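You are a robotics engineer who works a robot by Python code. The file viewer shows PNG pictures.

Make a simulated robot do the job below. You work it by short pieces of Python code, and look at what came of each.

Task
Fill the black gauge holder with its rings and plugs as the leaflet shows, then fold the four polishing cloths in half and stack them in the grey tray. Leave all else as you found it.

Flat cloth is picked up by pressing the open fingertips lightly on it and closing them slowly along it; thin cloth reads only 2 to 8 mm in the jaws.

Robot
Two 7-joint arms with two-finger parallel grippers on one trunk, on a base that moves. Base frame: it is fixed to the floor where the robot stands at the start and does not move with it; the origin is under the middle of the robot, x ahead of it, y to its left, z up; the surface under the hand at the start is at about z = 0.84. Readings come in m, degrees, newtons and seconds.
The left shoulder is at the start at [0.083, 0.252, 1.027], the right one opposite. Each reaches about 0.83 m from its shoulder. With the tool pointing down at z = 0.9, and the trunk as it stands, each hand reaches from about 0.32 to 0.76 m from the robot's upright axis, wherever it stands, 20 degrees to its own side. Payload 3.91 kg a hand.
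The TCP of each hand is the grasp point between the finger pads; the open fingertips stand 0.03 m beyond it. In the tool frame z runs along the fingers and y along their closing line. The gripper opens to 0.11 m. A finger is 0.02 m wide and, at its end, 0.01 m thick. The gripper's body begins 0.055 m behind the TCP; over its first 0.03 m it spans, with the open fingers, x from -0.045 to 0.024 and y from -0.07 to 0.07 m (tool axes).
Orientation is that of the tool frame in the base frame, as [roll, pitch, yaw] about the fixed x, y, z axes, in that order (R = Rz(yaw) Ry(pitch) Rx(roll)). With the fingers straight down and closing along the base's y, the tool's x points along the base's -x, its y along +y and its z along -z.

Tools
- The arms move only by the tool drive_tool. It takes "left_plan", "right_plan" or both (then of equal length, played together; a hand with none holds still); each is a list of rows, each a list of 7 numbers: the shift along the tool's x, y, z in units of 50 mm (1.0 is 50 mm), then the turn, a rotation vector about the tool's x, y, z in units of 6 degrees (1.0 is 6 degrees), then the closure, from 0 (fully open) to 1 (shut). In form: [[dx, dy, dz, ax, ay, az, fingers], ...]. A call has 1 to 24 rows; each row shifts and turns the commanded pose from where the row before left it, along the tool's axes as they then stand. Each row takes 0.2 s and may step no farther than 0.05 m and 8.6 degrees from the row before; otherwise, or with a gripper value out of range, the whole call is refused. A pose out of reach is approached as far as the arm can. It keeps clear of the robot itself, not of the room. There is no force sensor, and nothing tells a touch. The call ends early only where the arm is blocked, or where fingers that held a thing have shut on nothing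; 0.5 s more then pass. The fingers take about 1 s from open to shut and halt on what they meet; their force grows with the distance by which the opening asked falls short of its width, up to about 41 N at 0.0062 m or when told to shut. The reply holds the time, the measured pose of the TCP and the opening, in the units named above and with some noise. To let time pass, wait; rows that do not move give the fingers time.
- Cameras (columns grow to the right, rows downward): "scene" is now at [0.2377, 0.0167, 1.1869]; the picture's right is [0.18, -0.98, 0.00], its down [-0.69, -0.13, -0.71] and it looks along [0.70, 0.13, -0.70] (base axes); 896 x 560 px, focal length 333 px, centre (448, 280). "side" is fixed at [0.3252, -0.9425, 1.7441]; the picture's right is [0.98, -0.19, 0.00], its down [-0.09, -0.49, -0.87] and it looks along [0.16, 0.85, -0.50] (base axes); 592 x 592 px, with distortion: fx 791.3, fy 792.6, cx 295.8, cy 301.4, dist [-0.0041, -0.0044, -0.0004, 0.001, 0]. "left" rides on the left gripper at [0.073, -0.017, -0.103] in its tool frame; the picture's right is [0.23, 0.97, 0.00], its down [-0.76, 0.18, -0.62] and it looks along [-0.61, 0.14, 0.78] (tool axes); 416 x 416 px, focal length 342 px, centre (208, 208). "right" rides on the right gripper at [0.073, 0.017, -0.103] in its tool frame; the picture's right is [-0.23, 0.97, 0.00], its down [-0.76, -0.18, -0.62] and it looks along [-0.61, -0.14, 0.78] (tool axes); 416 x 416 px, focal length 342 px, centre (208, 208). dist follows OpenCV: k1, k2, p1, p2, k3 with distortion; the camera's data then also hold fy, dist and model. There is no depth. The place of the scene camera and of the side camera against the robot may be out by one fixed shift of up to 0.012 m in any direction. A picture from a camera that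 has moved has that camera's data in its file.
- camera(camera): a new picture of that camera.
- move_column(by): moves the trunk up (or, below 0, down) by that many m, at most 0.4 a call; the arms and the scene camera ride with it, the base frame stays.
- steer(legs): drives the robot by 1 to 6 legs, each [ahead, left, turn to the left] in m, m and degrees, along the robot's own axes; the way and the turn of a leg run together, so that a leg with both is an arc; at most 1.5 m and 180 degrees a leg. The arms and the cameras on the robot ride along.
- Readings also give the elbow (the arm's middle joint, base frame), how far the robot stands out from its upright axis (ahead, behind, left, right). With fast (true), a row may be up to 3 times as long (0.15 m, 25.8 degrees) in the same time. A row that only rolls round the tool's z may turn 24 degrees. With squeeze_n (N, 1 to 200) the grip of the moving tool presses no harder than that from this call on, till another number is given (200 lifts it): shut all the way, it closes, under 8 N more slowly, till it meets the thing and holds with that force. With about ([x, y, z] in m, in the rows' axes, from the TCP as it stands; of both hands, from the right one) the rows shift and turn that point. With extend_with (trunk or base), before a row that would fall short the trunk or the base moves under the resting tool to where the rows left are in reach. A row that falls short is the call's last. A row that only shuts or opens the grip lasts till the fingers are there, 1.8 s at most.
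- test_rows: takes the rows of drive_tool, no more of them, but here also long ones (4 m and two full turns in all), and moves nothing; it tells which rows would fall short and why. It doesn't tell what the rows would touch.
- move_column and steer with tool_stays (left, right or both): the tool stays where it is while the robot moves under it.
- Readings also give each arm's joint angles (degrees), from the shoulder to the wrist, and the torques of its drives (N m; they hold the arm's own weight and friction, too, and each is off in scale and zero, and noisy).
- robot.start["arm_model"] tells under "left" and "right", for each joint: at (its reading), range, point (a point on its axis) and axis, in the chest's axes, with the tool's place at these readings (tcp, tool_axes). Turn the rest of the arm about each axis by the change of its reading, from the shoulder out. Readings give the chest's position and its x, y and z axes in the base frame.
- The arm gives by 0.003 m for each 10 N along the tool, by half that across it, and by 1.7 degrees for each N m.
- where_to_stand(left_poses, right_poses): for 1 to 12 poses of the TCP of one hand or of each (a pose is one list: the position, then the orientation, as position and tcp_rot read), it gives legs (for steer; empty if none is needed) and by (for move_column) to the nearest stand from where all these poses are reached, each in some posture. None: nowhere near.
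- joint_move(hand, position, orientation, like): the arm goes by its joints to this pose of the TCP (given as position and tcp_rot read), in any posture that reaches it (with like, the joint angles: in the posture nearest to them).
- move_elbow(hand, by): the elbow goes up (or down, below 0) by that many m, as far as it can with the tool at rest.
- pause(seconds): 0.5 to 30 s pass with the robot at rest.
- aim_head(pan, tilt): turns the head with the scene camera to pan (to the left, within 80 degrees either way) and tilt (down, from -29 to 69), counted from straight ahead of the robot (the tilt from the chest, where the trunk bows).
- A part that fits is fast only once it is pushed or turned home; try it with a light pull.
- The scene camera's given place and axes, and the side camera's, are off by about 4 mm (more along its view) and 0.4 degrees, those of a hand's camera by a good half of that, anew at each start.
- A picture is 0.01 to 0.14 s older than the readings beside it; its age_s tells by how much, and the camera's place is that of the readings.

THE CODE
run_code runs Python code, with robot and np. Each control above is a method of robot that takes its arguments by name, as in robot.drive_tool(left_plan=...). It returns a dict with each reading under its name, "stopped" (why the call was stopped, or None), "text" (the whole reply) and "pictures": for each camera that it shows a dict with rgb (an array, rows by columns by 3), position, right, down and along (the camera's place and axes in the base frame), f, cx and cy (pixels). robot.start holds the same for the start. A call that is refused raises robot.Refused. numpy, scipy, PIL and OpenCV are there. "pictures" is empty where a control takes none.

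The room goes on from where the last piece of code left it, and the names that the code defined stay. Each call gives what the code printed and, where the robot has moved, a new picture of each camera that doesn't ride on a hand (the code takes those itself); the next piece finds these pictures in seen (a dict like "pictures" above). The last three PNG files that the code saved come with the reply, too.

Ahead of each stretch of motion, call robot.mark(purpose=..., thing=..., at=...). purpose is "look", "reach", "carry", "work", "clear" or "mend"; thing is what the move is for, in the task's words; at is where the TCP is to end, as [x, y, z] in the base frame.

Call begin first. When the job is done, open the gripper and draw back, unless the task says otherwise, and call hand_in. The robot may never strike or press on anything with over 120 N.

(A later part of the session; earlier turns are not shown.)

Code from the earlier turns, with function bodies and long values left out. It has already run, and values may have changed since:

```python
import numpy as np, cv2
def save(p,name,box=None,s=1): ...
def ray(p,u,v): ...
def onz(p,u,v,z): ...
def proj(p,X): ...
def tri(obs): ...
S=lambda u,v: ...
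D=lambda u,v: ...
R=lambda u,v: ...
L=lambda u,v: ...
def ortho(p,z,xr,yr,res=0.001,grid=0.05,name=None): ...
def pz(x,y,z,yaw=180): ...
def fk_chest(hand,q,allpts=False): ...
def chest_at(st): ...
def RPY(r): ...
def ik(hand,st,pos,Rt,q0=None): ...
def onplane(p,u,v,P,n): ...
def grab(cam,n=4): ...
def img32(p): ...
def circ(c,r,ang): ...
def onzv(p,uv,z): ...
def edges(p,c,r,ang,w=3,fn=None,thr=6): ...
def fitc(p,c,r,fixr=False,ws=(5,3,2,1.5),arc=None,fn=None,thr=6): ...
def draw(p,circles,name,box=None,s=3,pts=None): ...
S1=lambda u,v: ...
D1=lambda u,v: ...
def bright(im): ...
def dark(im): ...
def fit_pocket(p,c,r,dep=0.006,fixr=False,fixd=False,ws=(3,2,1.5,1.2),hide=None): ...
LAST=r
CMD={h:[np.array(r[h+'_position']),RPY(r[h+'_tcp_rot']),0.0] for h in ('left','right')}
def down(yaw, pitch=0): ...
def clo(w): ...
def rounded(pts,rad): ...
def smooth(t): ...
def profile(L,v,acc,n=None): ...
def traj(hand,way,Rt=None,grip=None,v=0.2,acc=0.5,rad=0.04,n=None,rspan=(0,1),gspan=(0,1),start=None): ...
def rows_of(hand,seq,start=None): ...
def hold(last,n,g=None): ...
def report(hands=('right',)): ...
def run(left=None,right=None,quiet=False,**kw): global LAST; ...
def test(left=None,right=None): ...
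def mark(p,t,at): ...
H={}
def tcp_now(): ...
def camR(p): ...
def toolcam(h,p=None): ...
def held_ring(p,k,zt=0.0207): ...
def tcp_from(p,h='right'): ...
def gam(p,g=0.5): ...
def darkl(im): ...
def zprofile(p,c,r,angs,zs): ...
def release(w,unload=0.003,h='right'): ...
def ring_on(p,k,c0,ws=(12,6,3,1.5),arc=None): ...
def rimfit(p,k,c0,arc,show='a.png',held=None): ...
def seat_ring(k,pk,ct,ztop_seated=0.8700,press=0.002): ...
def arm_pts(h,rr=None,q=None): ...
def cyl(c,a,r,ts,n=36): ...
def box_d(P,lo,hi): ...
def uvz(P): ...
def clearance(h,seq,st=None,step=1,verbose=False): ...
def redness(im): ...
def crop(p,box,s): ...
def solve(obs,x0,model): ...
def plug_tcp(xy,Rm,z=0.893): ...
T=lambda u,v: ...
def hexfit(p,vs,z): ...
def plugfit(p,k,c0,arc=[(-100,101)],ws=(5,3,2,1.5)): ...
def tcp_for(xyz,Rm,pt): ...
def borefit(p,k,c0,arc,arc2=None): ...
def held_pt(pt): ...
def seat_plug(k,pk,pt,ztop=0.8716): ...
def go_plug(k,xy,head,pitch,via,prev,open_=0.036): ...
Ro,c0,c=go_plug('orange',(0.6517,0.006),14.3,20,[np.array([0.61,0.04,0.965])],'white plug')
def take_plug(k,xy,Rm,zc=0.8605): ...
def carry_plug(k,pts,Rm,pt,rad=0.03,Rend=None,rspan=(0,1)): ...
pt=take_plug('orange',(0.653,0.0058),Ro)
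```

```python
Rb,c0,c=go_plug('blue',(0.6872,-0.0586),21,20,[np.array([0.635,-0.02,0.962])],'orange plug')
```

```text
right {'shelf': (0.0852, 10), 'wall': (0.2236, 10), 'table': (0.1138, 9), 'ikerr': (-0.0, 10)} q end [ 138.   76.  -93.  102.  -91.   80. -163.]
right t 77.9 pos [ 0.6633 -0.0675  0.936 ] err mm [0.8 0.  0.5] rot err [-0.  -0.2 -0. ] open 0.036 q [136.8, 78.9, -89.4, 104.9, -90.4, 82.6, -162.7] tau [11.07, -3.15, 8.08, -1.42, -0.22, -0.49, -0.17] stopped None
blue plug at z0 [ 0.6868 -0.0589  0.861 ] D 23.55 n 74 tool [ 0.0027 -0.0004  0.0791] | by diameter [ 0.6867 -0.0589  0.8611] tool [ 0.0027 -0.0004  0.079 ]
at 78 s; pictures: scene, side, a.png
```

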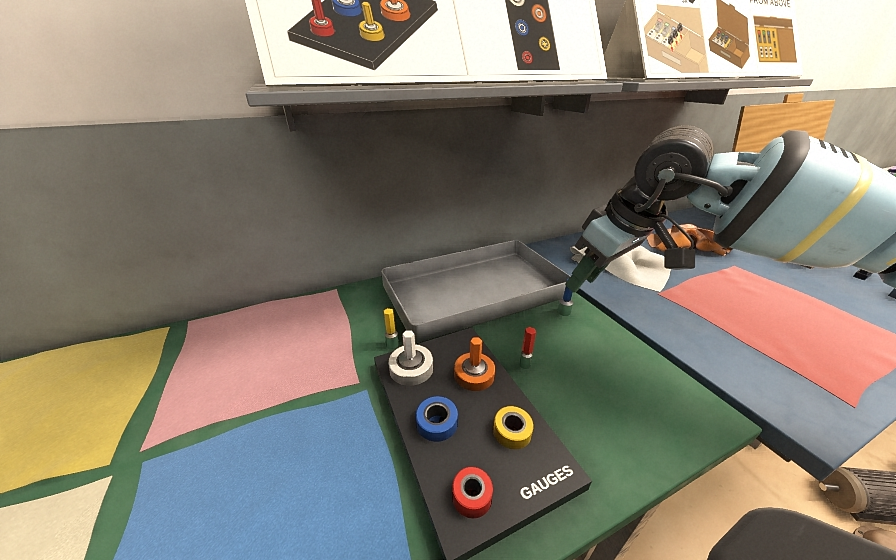

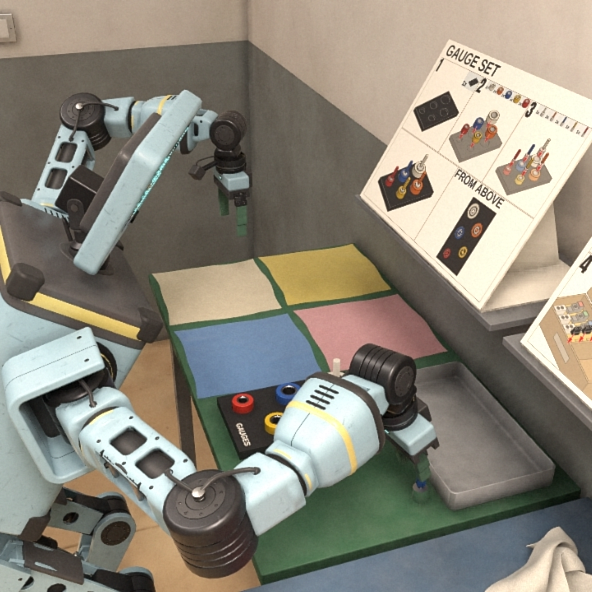

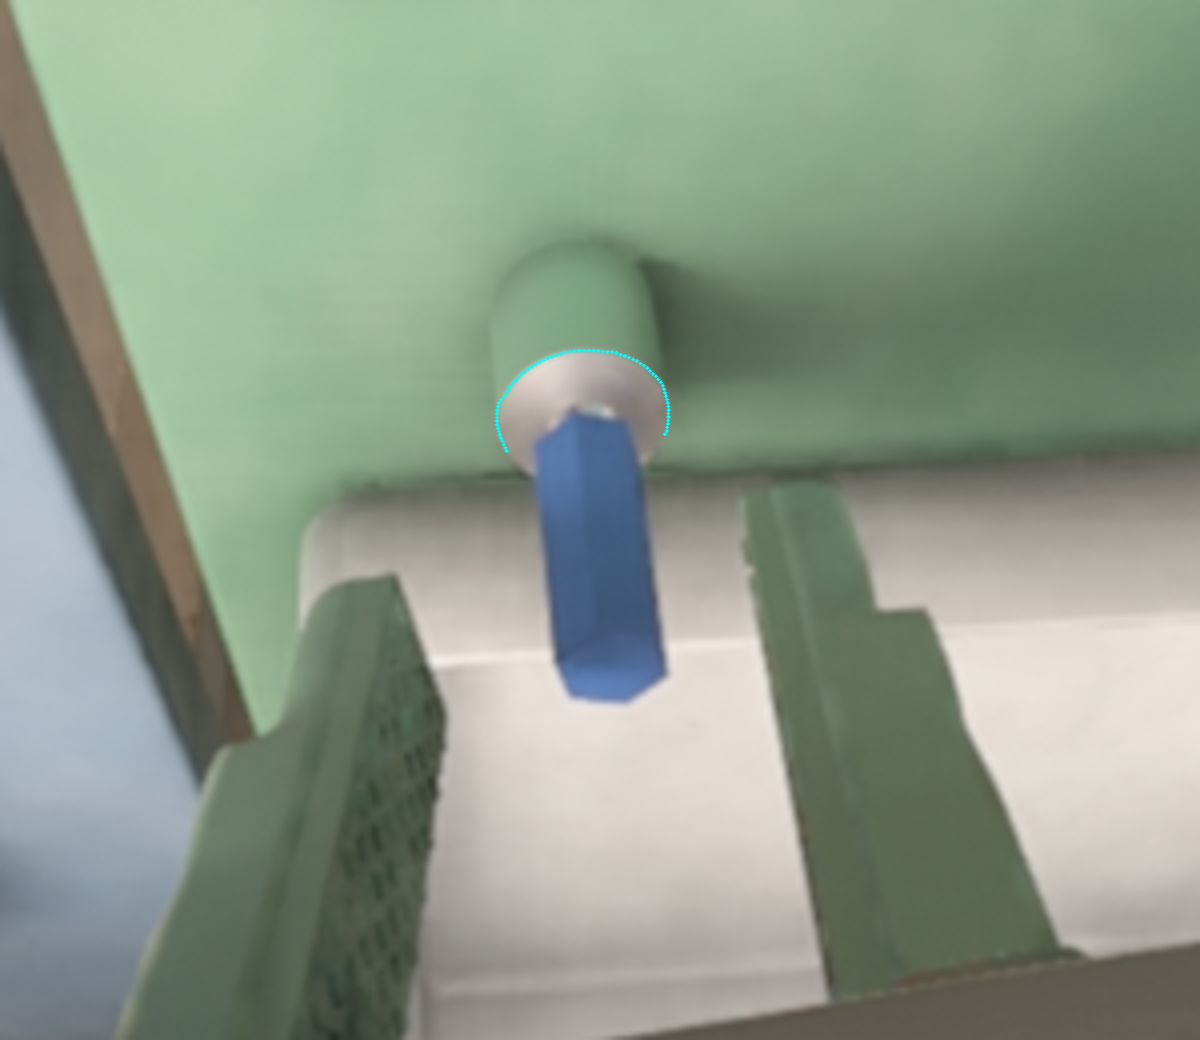

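```python
pt=take_plug('blue',(0.6868,-0.0589),Rb,0.861); print(pt)
carry_plug('blue',[(0.684,-0.0589,0.895),(0.537,0.02,0.925),(0.5292,0.18,0.922),(0.5288,0.216,0.9115)],Rb,pt,rad=[0.02,0.06,0.02])
```

```text
right t 79.8 pos [ 0.6822 -0.0598  0.9087] err mm [0.3 0.2 0.2] rot err [ 0.  -0.1 -0.1] open 0.0139 q [135.7, 76.3, -93.6, 102.1, -91.7, 77.6, -162.7] tau [11.93, -3.29, 8.83, -0.93, -0.28, -0.45, -0.14] stopped None
blue plug at z0 [ 0.687  -0.0582  0.861 ] D 23.67 n 67 tool [ 0.0118 -0.0005  0.0465] | by diameter [ 0.6864 -0.0583  0.8617] tool [ 0.0121 -0.0004  0.0457]
[ 0.0119 -0.0005  0.0461]
right {'shelf': (0.0861, 1), 'wall': (0.2254, 0), 'table': (0.1224, 0), 'ikerr': (-0.0, 12)} q end [ 144.   44.  -89.  130.  -89.   88. -103.]
right t 82.9 pos [0.5259 0.2154 0.9592] err mm [1.5 0.6 0.3] rot err [ 0.1  0.  -0.2] open 0.0139 q [144.3, 44.4, -89.7, 129.1, -89.2, 87.2, -103.6] tau [13.25, -2.46, 7.31, -3.6, -0.5, -0.29, -0.21] stopped None
blue plug at z0 [0.5304 0.2168 0.9121] D 23.91 n 67 tool [ 0.0117 -0.0006  0.0462] | by diameter [0.5288 0.2165 0.9139] tool [ 0.0127 -0.0003  0.0439]
bush [0.5305 0.217  0.8705] D 31.14 (31.29) n 71/71 | outer [0.5302 0.2168 0.8698] D 48.34 n 48/52
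bush [0.5298 0.2168 0.8715] D 30.95 (31.29) n 71/71 | outer [0.5295 0.2167 0.8708] D 48.03 n 48/52
bush [0.5292 0.2167 0.8725] D 30.75 (31.29) n 71/71 | outer [0.5289 0.2165 0.8718] D 47.74 n 48/52
at 83 s; pictures: scene, side, a.png
```

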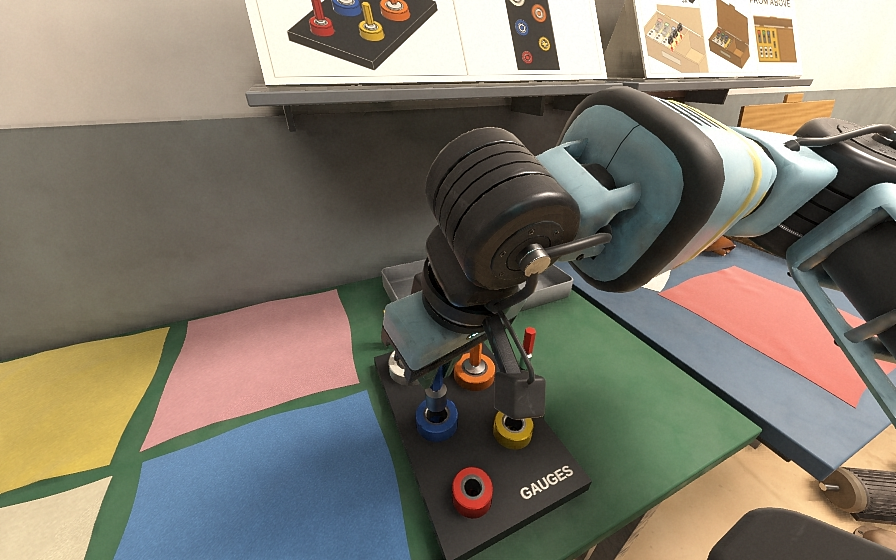

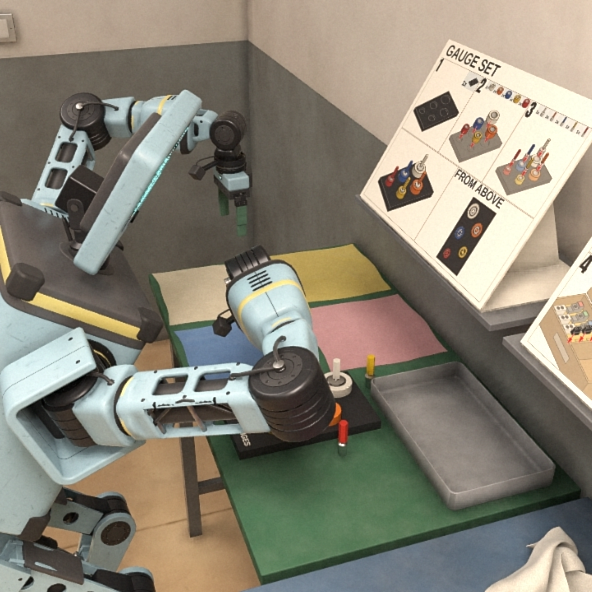

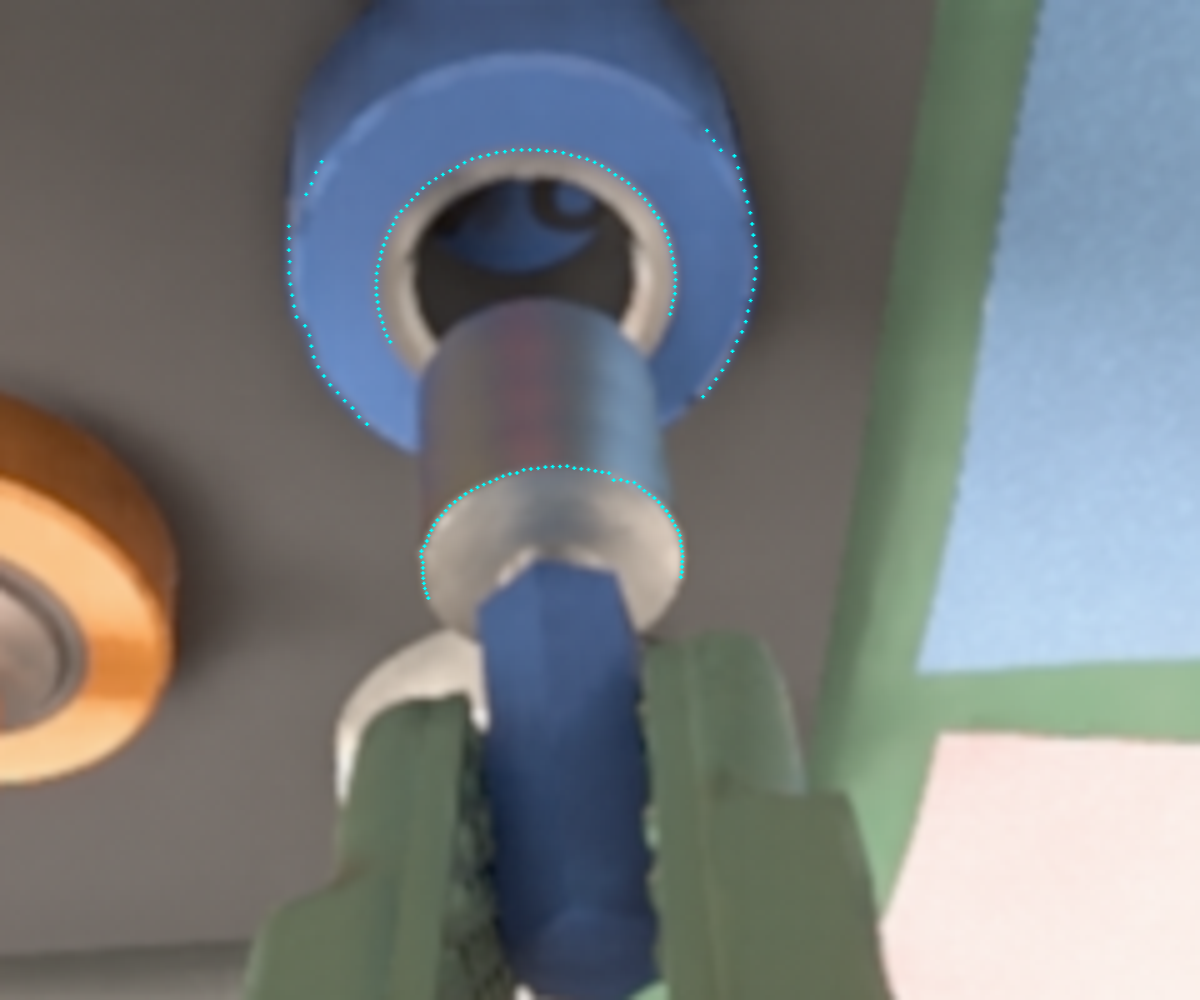

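```python
seat_plug('blue',(0.530,0.2168),np.array([0.0118,-0.0005,0.0462]),ztop=0.8712)
```

```text
mouth [0.5301 0.2165 0.8962] trim mm [-0.09  0.2   0.  ]
right t 84.9 pos [0.5252 0.2155 0.9342] err mm [1.2 0.6 0.2] rot err [ 0.1  0.1 -0.2] open 0.0139 q [143.0, 44.7, -92.7, 130.7, -92.6, 84.8, -102.2] tau [13.2, -1.05, 7.32, -2.87, -0.57, -0.21, -0.15] stopped None
entered [0.5296 0.2168 0.8873] lag mm 0.1
right t 85.9 pos [0.5248 0.2156 0.9211] err mm [0.8 0.7 3.1] rot err [ 0.2 -0.2 -0.2] open 0.0139 q [141.3, 44.8, -93.6, 131.5, -95.1, 84.0, -101.4] tau [11.6, -1.28, 5.61, -1.64, -0.18, -0.39, -0.16] stopped None
down [0.5297 0.2171 0.8737] cone base over ring top mm 2.5
blue plug at z0 [0.5297 0.2171 0.8737] D 23.88 n 61 tool [ 0.0118 -0.0006  0.0462] | by diameter [0.5281 0.2167 0.8755] tool [ 0.0127 -0.0003  0.044 ]
at 86 s; pictures: scene, side, a.png
```

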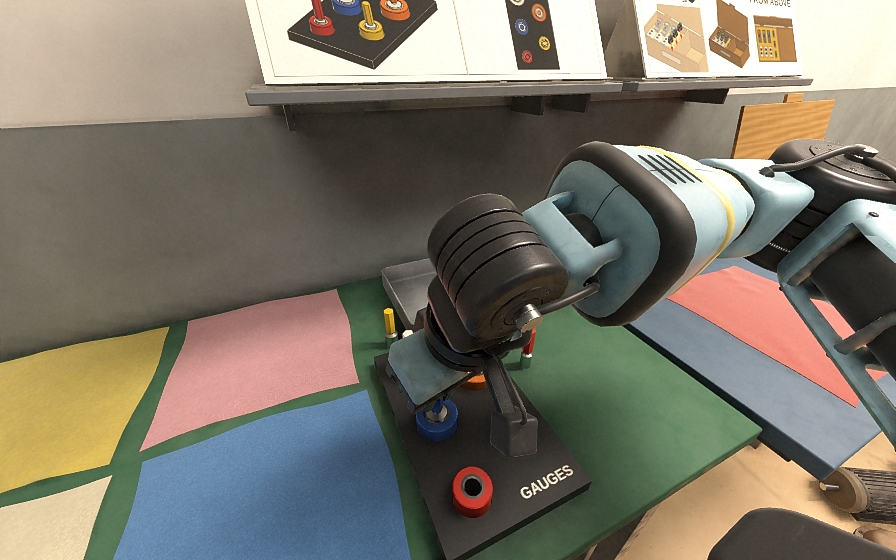

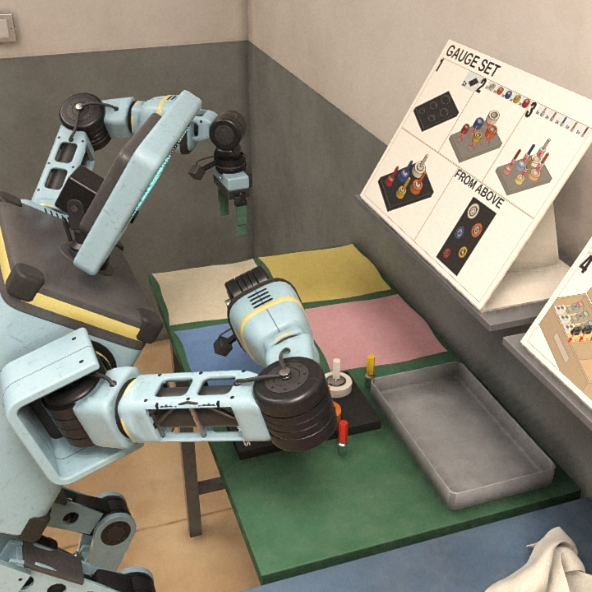

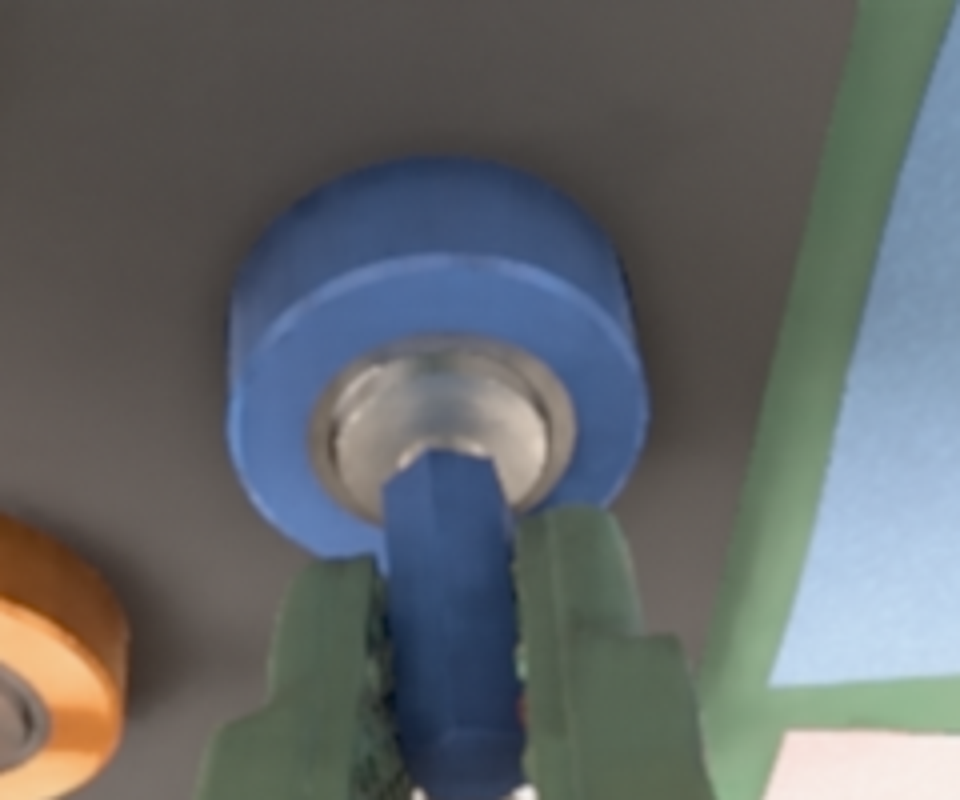

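```python
Ry,c0,c=go_plug('yellow',(0.693,0.2463),3,22,[np.array([0.63,0.243,0.972])],'blue plug')
```

```text
right {'shelf': (0.0546, 8), 'wall': (0.1893, 7), 'table': (0.1122, 7), 'ikerr': (-0.0, 8)} q end [ 139.   32.  -97.   96.  -99.   83. -106.]
right t 88.4 pos [0.6674 0.2456 0.9354] err mm [1.2 0.2 0.1] rot err [-0.3  0.1 -0.1] open 0.036 q [139.9, 32.8, -96.0, 99.7, -97.9, 85.1, -103.9] tau [17.54, -0.49, 8.96, -2.43, -0.46, -0.28, -0.21] stopped None
yellow plug at z0 [0.6927 0.2463 0.861 ] D 19.92 n 74 tool [ 0.0042 -0.0005  0.0787] | by diameter [0.6902 0.2465 0.8637] tool [ 0.0055 -0.0002  0.0753]
at 88 s; pictures: scene, side, a.png
```

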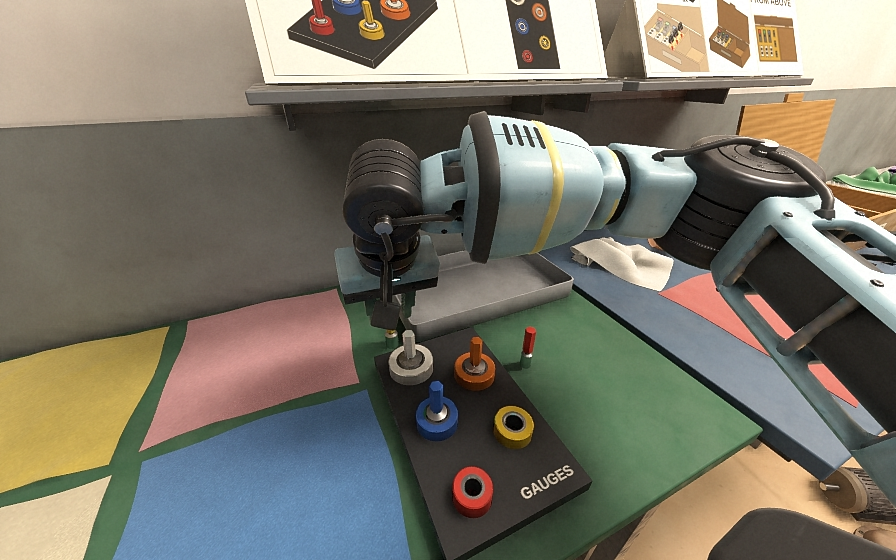

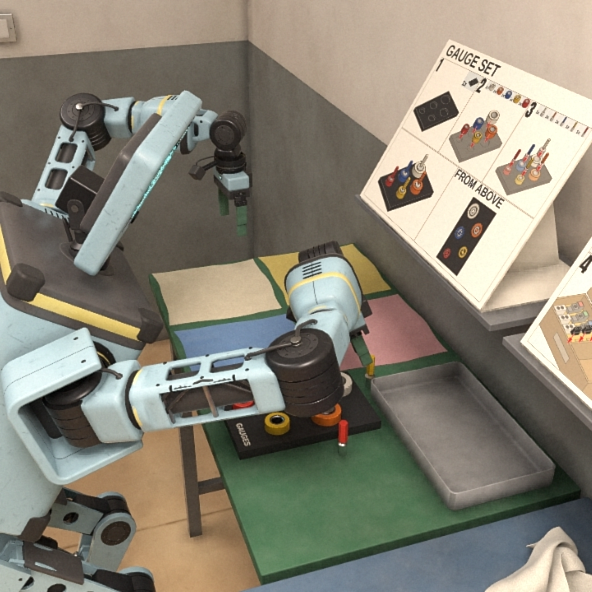

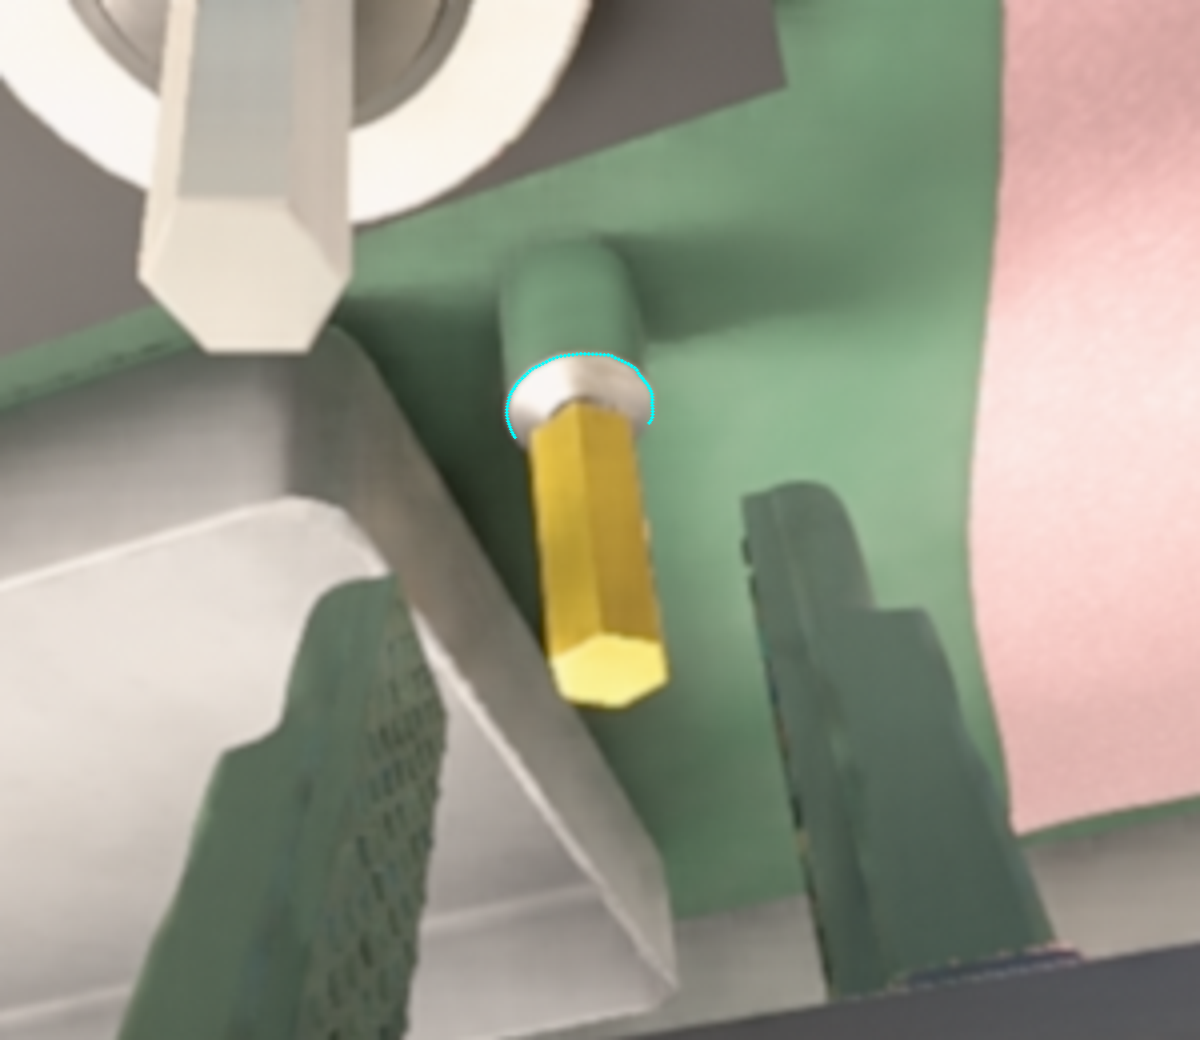

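```python
p=H['yellowp_hov']; print([onz(p,*T(*q),0.873) for q in [(340,510),(385,560),(672,985)]])
def take_plug(k,xy,Rm,zc=0.8605,zg=0.893,op=0.032):
    e=np.array(LAST['right_position'])-CMD['right'][0]
    g=plug_tcp(xy,Rm,zg)-[e[0],e[1],0]
    run(right=traj('right',[g],None,clo(op),v=0.08,acc=0.3),quiet=True)
    run(right=hold(CMD['right'],1,clo(0.003)))
    assert 0.011<LAST['right_opening']<0.017
    p=H[k+'p_grip']=grab('right'); f,c=plugfit(p,k,(xy[0],xy[1],zc)); P,Rt=tcp_from(p)
    return Rt.T@(f['c']-P)
pt=take_plug('yellow',(0.692,0.2463),Ry,0.8615,0.8955,0.028); print(pt)
pts=[(0.686,0.2463,0.935),(0.64,0.225,0.962),(0.505,0.145,0.957),(0.4925,0.137,0.9115)]
test(right=traj('right',[tcp_for(q,Ry,pt) for q in pts]))
carry_plug('yellow',pts,Ry,pt,rad=0.025)
```

```text
[array([0.6908, 0.2131, 0.873 ]), array([0.7017, 0.216 , 0.873 ]), array([0.8633, 0.2387, 0.873 ])]
right t 90.1 pos [0.6876 0.2471 0.9109] err mm [1.6 0.8 0.1] rot err [-0.2  0.1  0. ] open 0.0136 q [137.1, 31.9, -97.1, 96.0, -100.3, 82.3, -106.1] tau [18.05, -0.1, 8.03, -1.12, -0.41, -0.16, -0.16] stopped None
yellow plug at z0 [0.6924 0.2466 0.8615] D 19.81 n 67 tool [ 0.0141 -0.0007  0.0478] | by diameter [0.6909 0.2468 0.8631] tool [ 0.0149 -0.0005  0.0457]
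[ 0.0141 -0.0007  0.0478]
every row is in reach
right {'shelf': (0.039, 2), 'wall': (0.192, 0), 'table': (0.1223, 0), 'ikerr': (-0.0029, 11)} q end [148.  56. -88. 142. -87.  94. -86.]
right t 92.9 pos [0.4888 0.1383 0.9611] err mm [1.2 0.8 0.1] rot err [-0.2 -0.   0. ] open 0.0136 q [149.6, 55.9, -90.6, 141.8, -87.1, 93.3, -85.8] tau [11.15, -3.06, 5.82, -3.78, -0.53, -0.15, -0.23] stopped None
yellow plug at z0 [0.4935 0.138  0.9115] D 19.96 n 67 tool [ 0.0139 -0.0006  0.0478] | by diameter [0.4911 0.1383 0.914 ] tool [ 0.0152 -0.0002  0.0447]
bush [0.4936 0.1369 0.8705] D 27.20 (26.84) n 71/71 | outer [0.4931 0.1368 0.8698] D 43.39 n 52/52
bush [0.4929 0.137  0.8715] D 27.02 (26.84) n 71/71 | outer [0.4924 0.1369 0.8708] D 43.12 n 52/52
bush [0.4922 0.1371 0.8725] D 26.85 (26.84) n 71/71 | outer [0.4917 0.137  0.8718] D 42.84 n 52/52
at 93 s; pictures: scene, side, a.png
```

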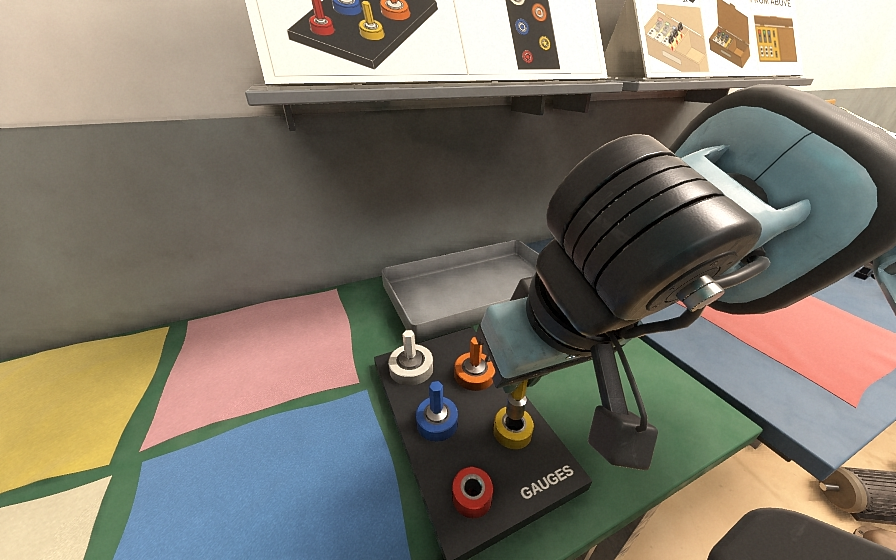

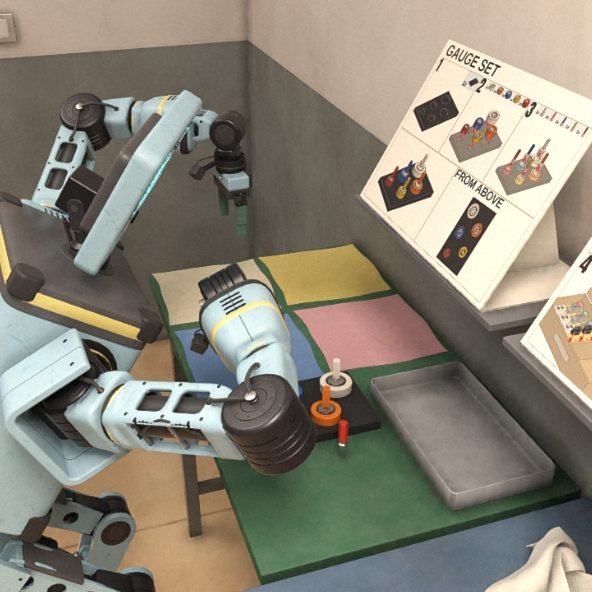

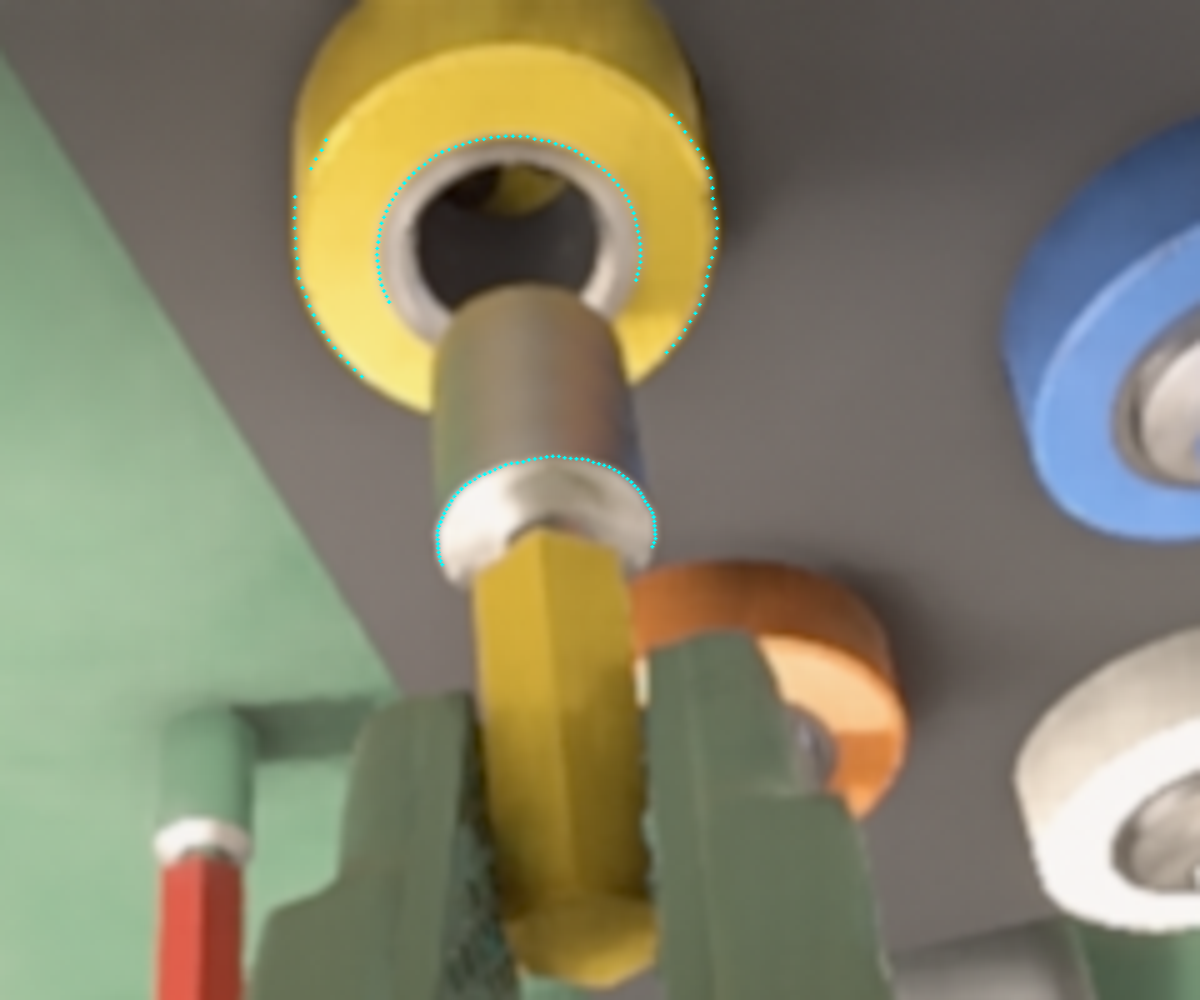

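```python
seq=traj('right',[CMD['right'][0]+[-0.0006,-0.001,-0.041]],v=0.03)
test(right=seq); clearance('right',seq,step=3,verbose=True)
```

```text
right hand would fall short: row 8 (row 8: joint 4 at its end (1 is at the shoulder); short by 0.006 m and 0.0 degrees; the last pose is in reach with the trunk moved by -0.05 m; with extend_with the robot looks for a place from which the rows are in reach)
1 [0.487 0.137 0.951] [146.  56. -89. 142. -88.  94. -85.] {'shelf': 219, 'wall': 403, 'table': 155, 'ikerr': -6} [ 0.44 -0.17  1.11]
4 [0.487 0.137 0.935] [141.  56. -86. 142. -92.  96. -85.] {'shelf': 216, 'wall': 403, 'table': 139, 'ikerr': -12} [ 0.45 -0.17  1.09]
7 [0.487 0.136 0.92 ] [131.  55. -80. 142. -95.  99. -86.] {'shelf': 215, 'wall': 404, 'table': 124, 'ikerr': -16} [ 0.46 -0.16  1.06]
right {'shelf': (0.2148, 7), 'wall': (0.403, 1), 'table': (0.124, 7), 'ikerr': (-0.0158, 7)} q end [131.  55. -80. 142. -95.  99. -86.]
at 93 s; pictures: scene, side
```

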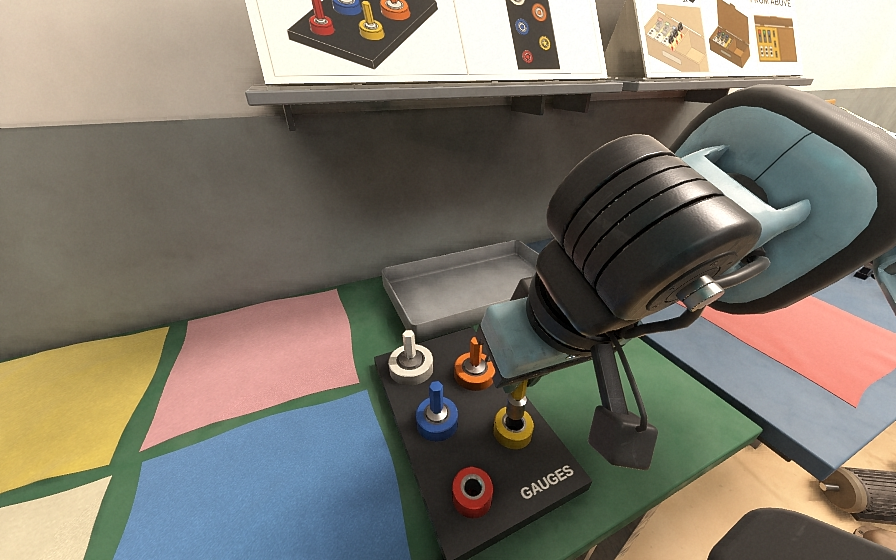

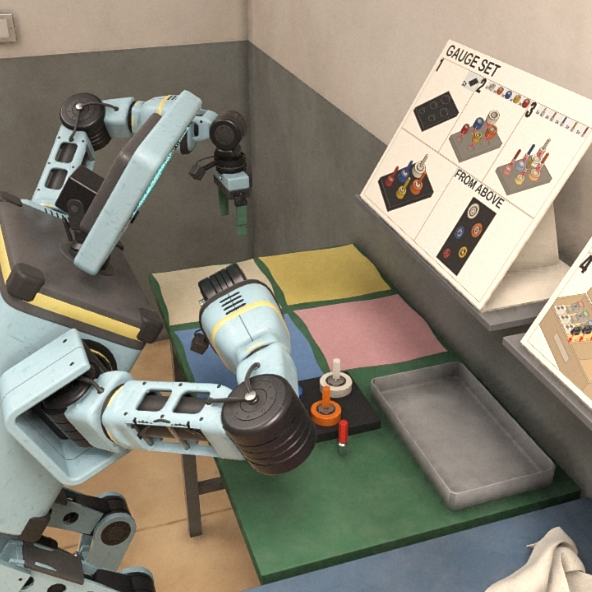

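```python
pt=np.array([0.0140,-0.0006,0.0476])
Ry2=down(-27,22)
seq=traj('right',[tcp_for((0.4922,0.1363,0.903),Ry2,pt)],Ry2,n=5)
test(right=seq+[[seq[-1][0]+[0,0,-0.033],Ry2,seq[-1][2]]]); clearance('right',seq+[[seq[-1][0]+[0,0,-0.033],Ry2,1]])
run(right=seq)
p=H['yellowp_c2']=grab('right'); P,Rt=tcp_from(p)
f,c=plugfit(p,'yellow',P+Rt@pt)
b,o=borefit(p,'yellow',(0.4927,0.137,0.8715),[(-95,96)],[(-130,131)])
draw(gam(p,0.7),[],'a.png',(90,0,330,200),5,np.r_[b['e'],o['e'],f['e']])
```

```text
every row is in reach
right {'shelf': (0.2013, 5), 'wall': (0.37, 5), 'table': (0.1233, 6), 'ikerr': (-0.0025, 0)} q end [146.  48. -97. 141. -90.  99. -50.]
right t 94.6 pos [0.4898 0.1401 0.9527] err mm [1.6 1.1 0.3] rot err [-0.1  0.3 -0.2] open 0.0136 q [150.4, 47.7, -94.8, 137.9, -84.6, 100.5, -53.2] tau [12.27, -2.7, 6.07, -3.06, -0.33, 0.28, -0.13] stopped None
yellow plug at z0 [0.4932 0.1372 0.9035] D 19.78 n 67 tool [ 0.014  -0.0006  0.0476] | by diameter [0.4921 0.138  0.9049] tool [ 0.0147 -0.0004  0.0458]
bush [0.4933 0.1361 0.8705] D 27.31 (26.84) n 63/64 | outer [0.4928 0.1363 0.8698] D 43.30 n 85/85
bush [0.4927 0.1366 0.8715] D 27.13 (26.84) n 64/64 | outer [0.4922 0.1368 0.8708] D 43.02 n 85/85
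bush [0.4921 0.137  0.8725] D 26.95 (26.84) n 64/64 | outer [0.4917 0.1372 0.8718] D 42.73 n 85/85
at 95 s; pictures: scene, side, a.png
```

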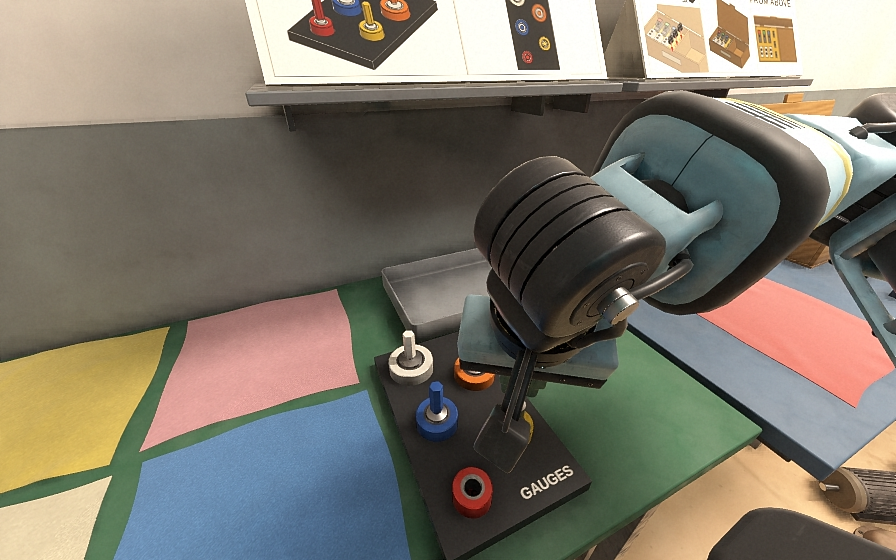

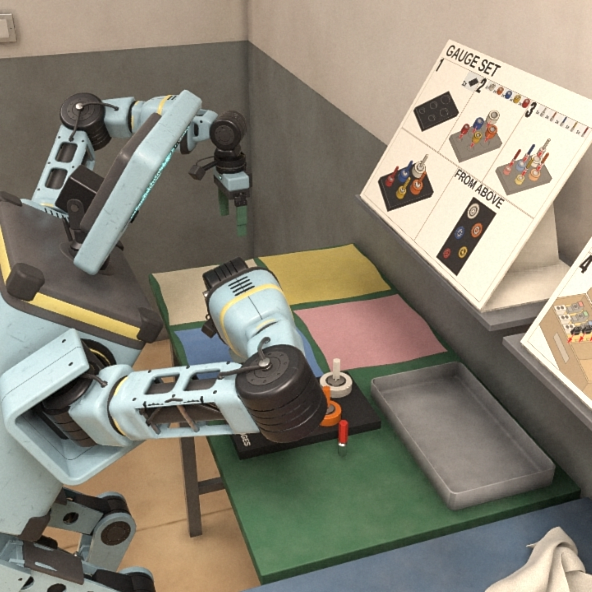

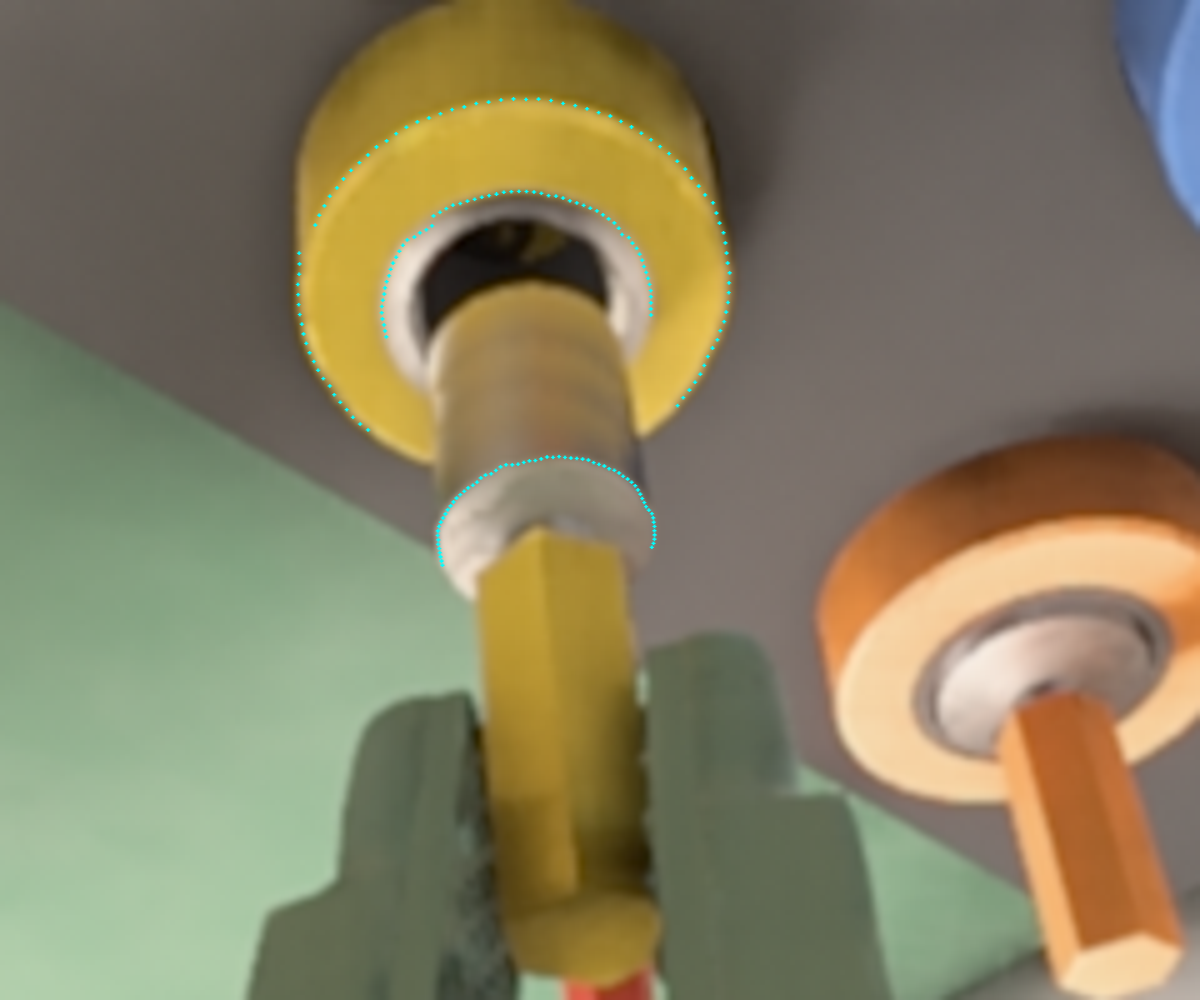

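```python
seat_plug('yellow',(0.4928,0.1366),pt,ztop=0.8714)
```

```text
mouth [0.4927 0.1361 0.8967] trim mm [0.07 0.29 0.  ]
right t 96.4 pos [0.4895 0.1398 0.9367] err mm [1.6 1.1 0.7] rot err [-0.1  0.3 -0.2] open 0.0136 q [148.4, 47.8, -96.0, 139.0, -87.3, 99.6, -52.2] tau [12.32, -1.35, 5.92, -2.69, -0.57, 0.07, -0.17] stopped None
entered [0.4931 0.1369 0.8876] lag mm 0.2
right t 97.6 pos [0.4894 0.1398 0.923 ] err mm [1.5 1.1 3. ] rot err [-0.  -0.  -0.1] open 0.0136 q [146.6, 47.8, -97.0, 139.9, -90.0, 99.0, -51.1] tau [11.39, -2.89, 5.03, -1.91, -0.28, -0.18, -0.04] stopped None
down [0.4931 0.1369 0.874 ] cone base over ring top mm 2.6
yellow plug at z0 [0.4933 0.1369 0.874 ] D 20.0 n 62 tool [ 0.0139 -0.0005  0.0476] | by diameter [0.4913 0.1383 0.8764] tool [ 0.0152 -0.0001  0.0445]
at 98 s; pictures: scene, side, a.png
```

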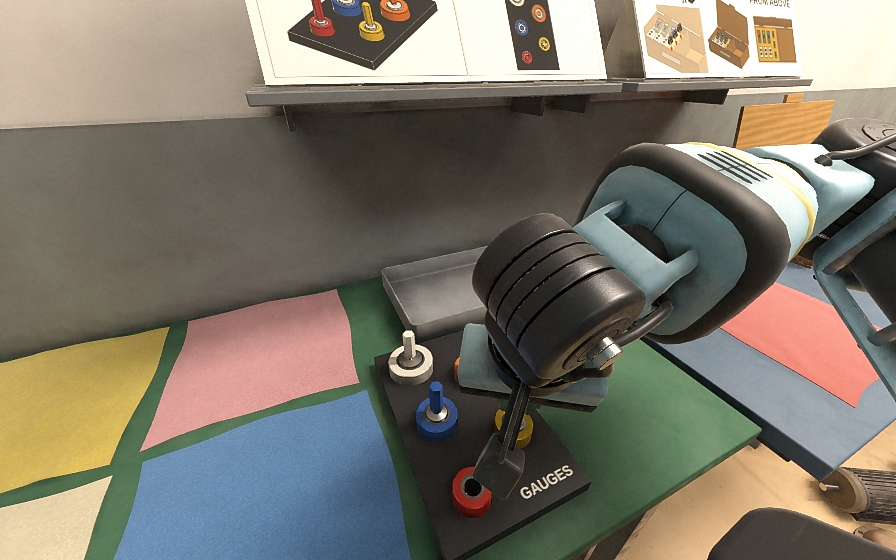

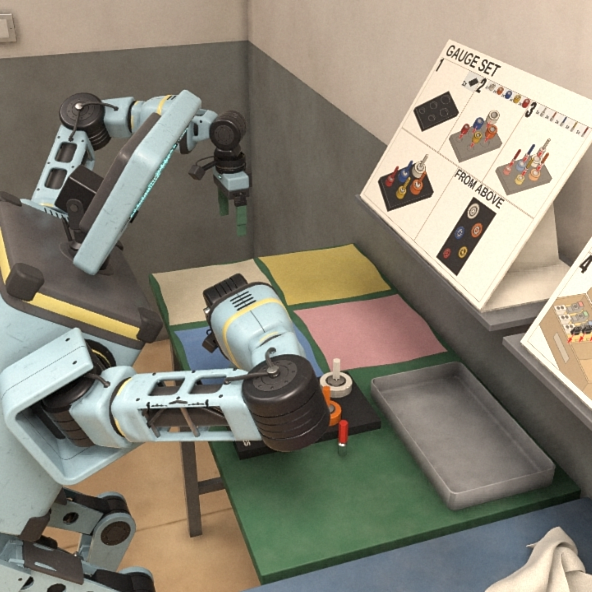

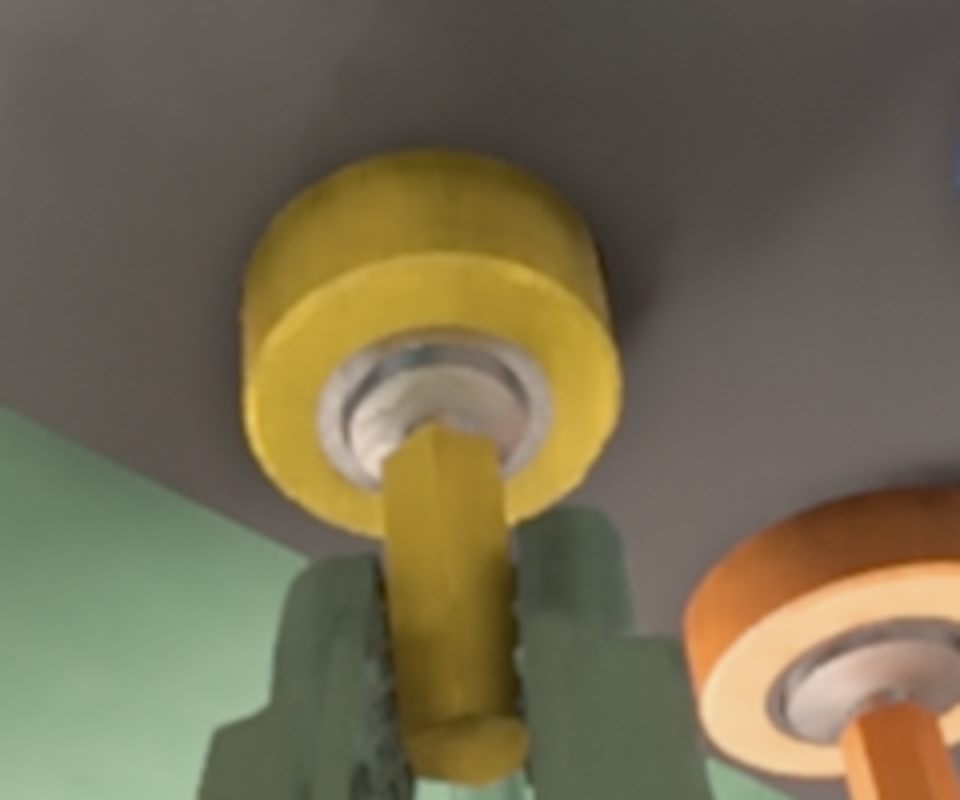

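```python
p0=CMD['right'][0]; test(right=traj('right',[p0-CMD['right'][1][:,2]*0.015+[0,0,0.034]]))
Rr,c0,c=go_plug('red',(0.593,0.0665),-15,0,[np.array([0.55,0.09,0.965])],'yellow plug')
```

```text
every row is in reach
right {'shelf': (0.0865, 8), 'wall': (0.2632, 7), 'table': (0.125, 7), 'ikerr': (-0.0, 8)} q end [ 140.   61.  -94.  112.  -79.   96. -102.]
right t 100.1 pos [0.5744 0.0729 0.9363] err mm [1.3 0.6 0.3] rot err [ 0.1  0.2 -0.3] open 0.0357 q [141.3, 61.3, -92.8, 114.9, -77.3, 97.4, -98.5] tau [13.3, -2.92, 7.28, -1.68, -0.25, -0.11, -0.09] stopped None
red plug at z0 [0.5957 0.0655 0.861 ] D 14.27 n 69 tool [-0.0228 -0.0016  0.0754] | by diameter [0.6031 0.0618 0.8459] tool [-0.031  -0.0032  0.0905]
at 100 s; pictures: scene, side, a.png
```

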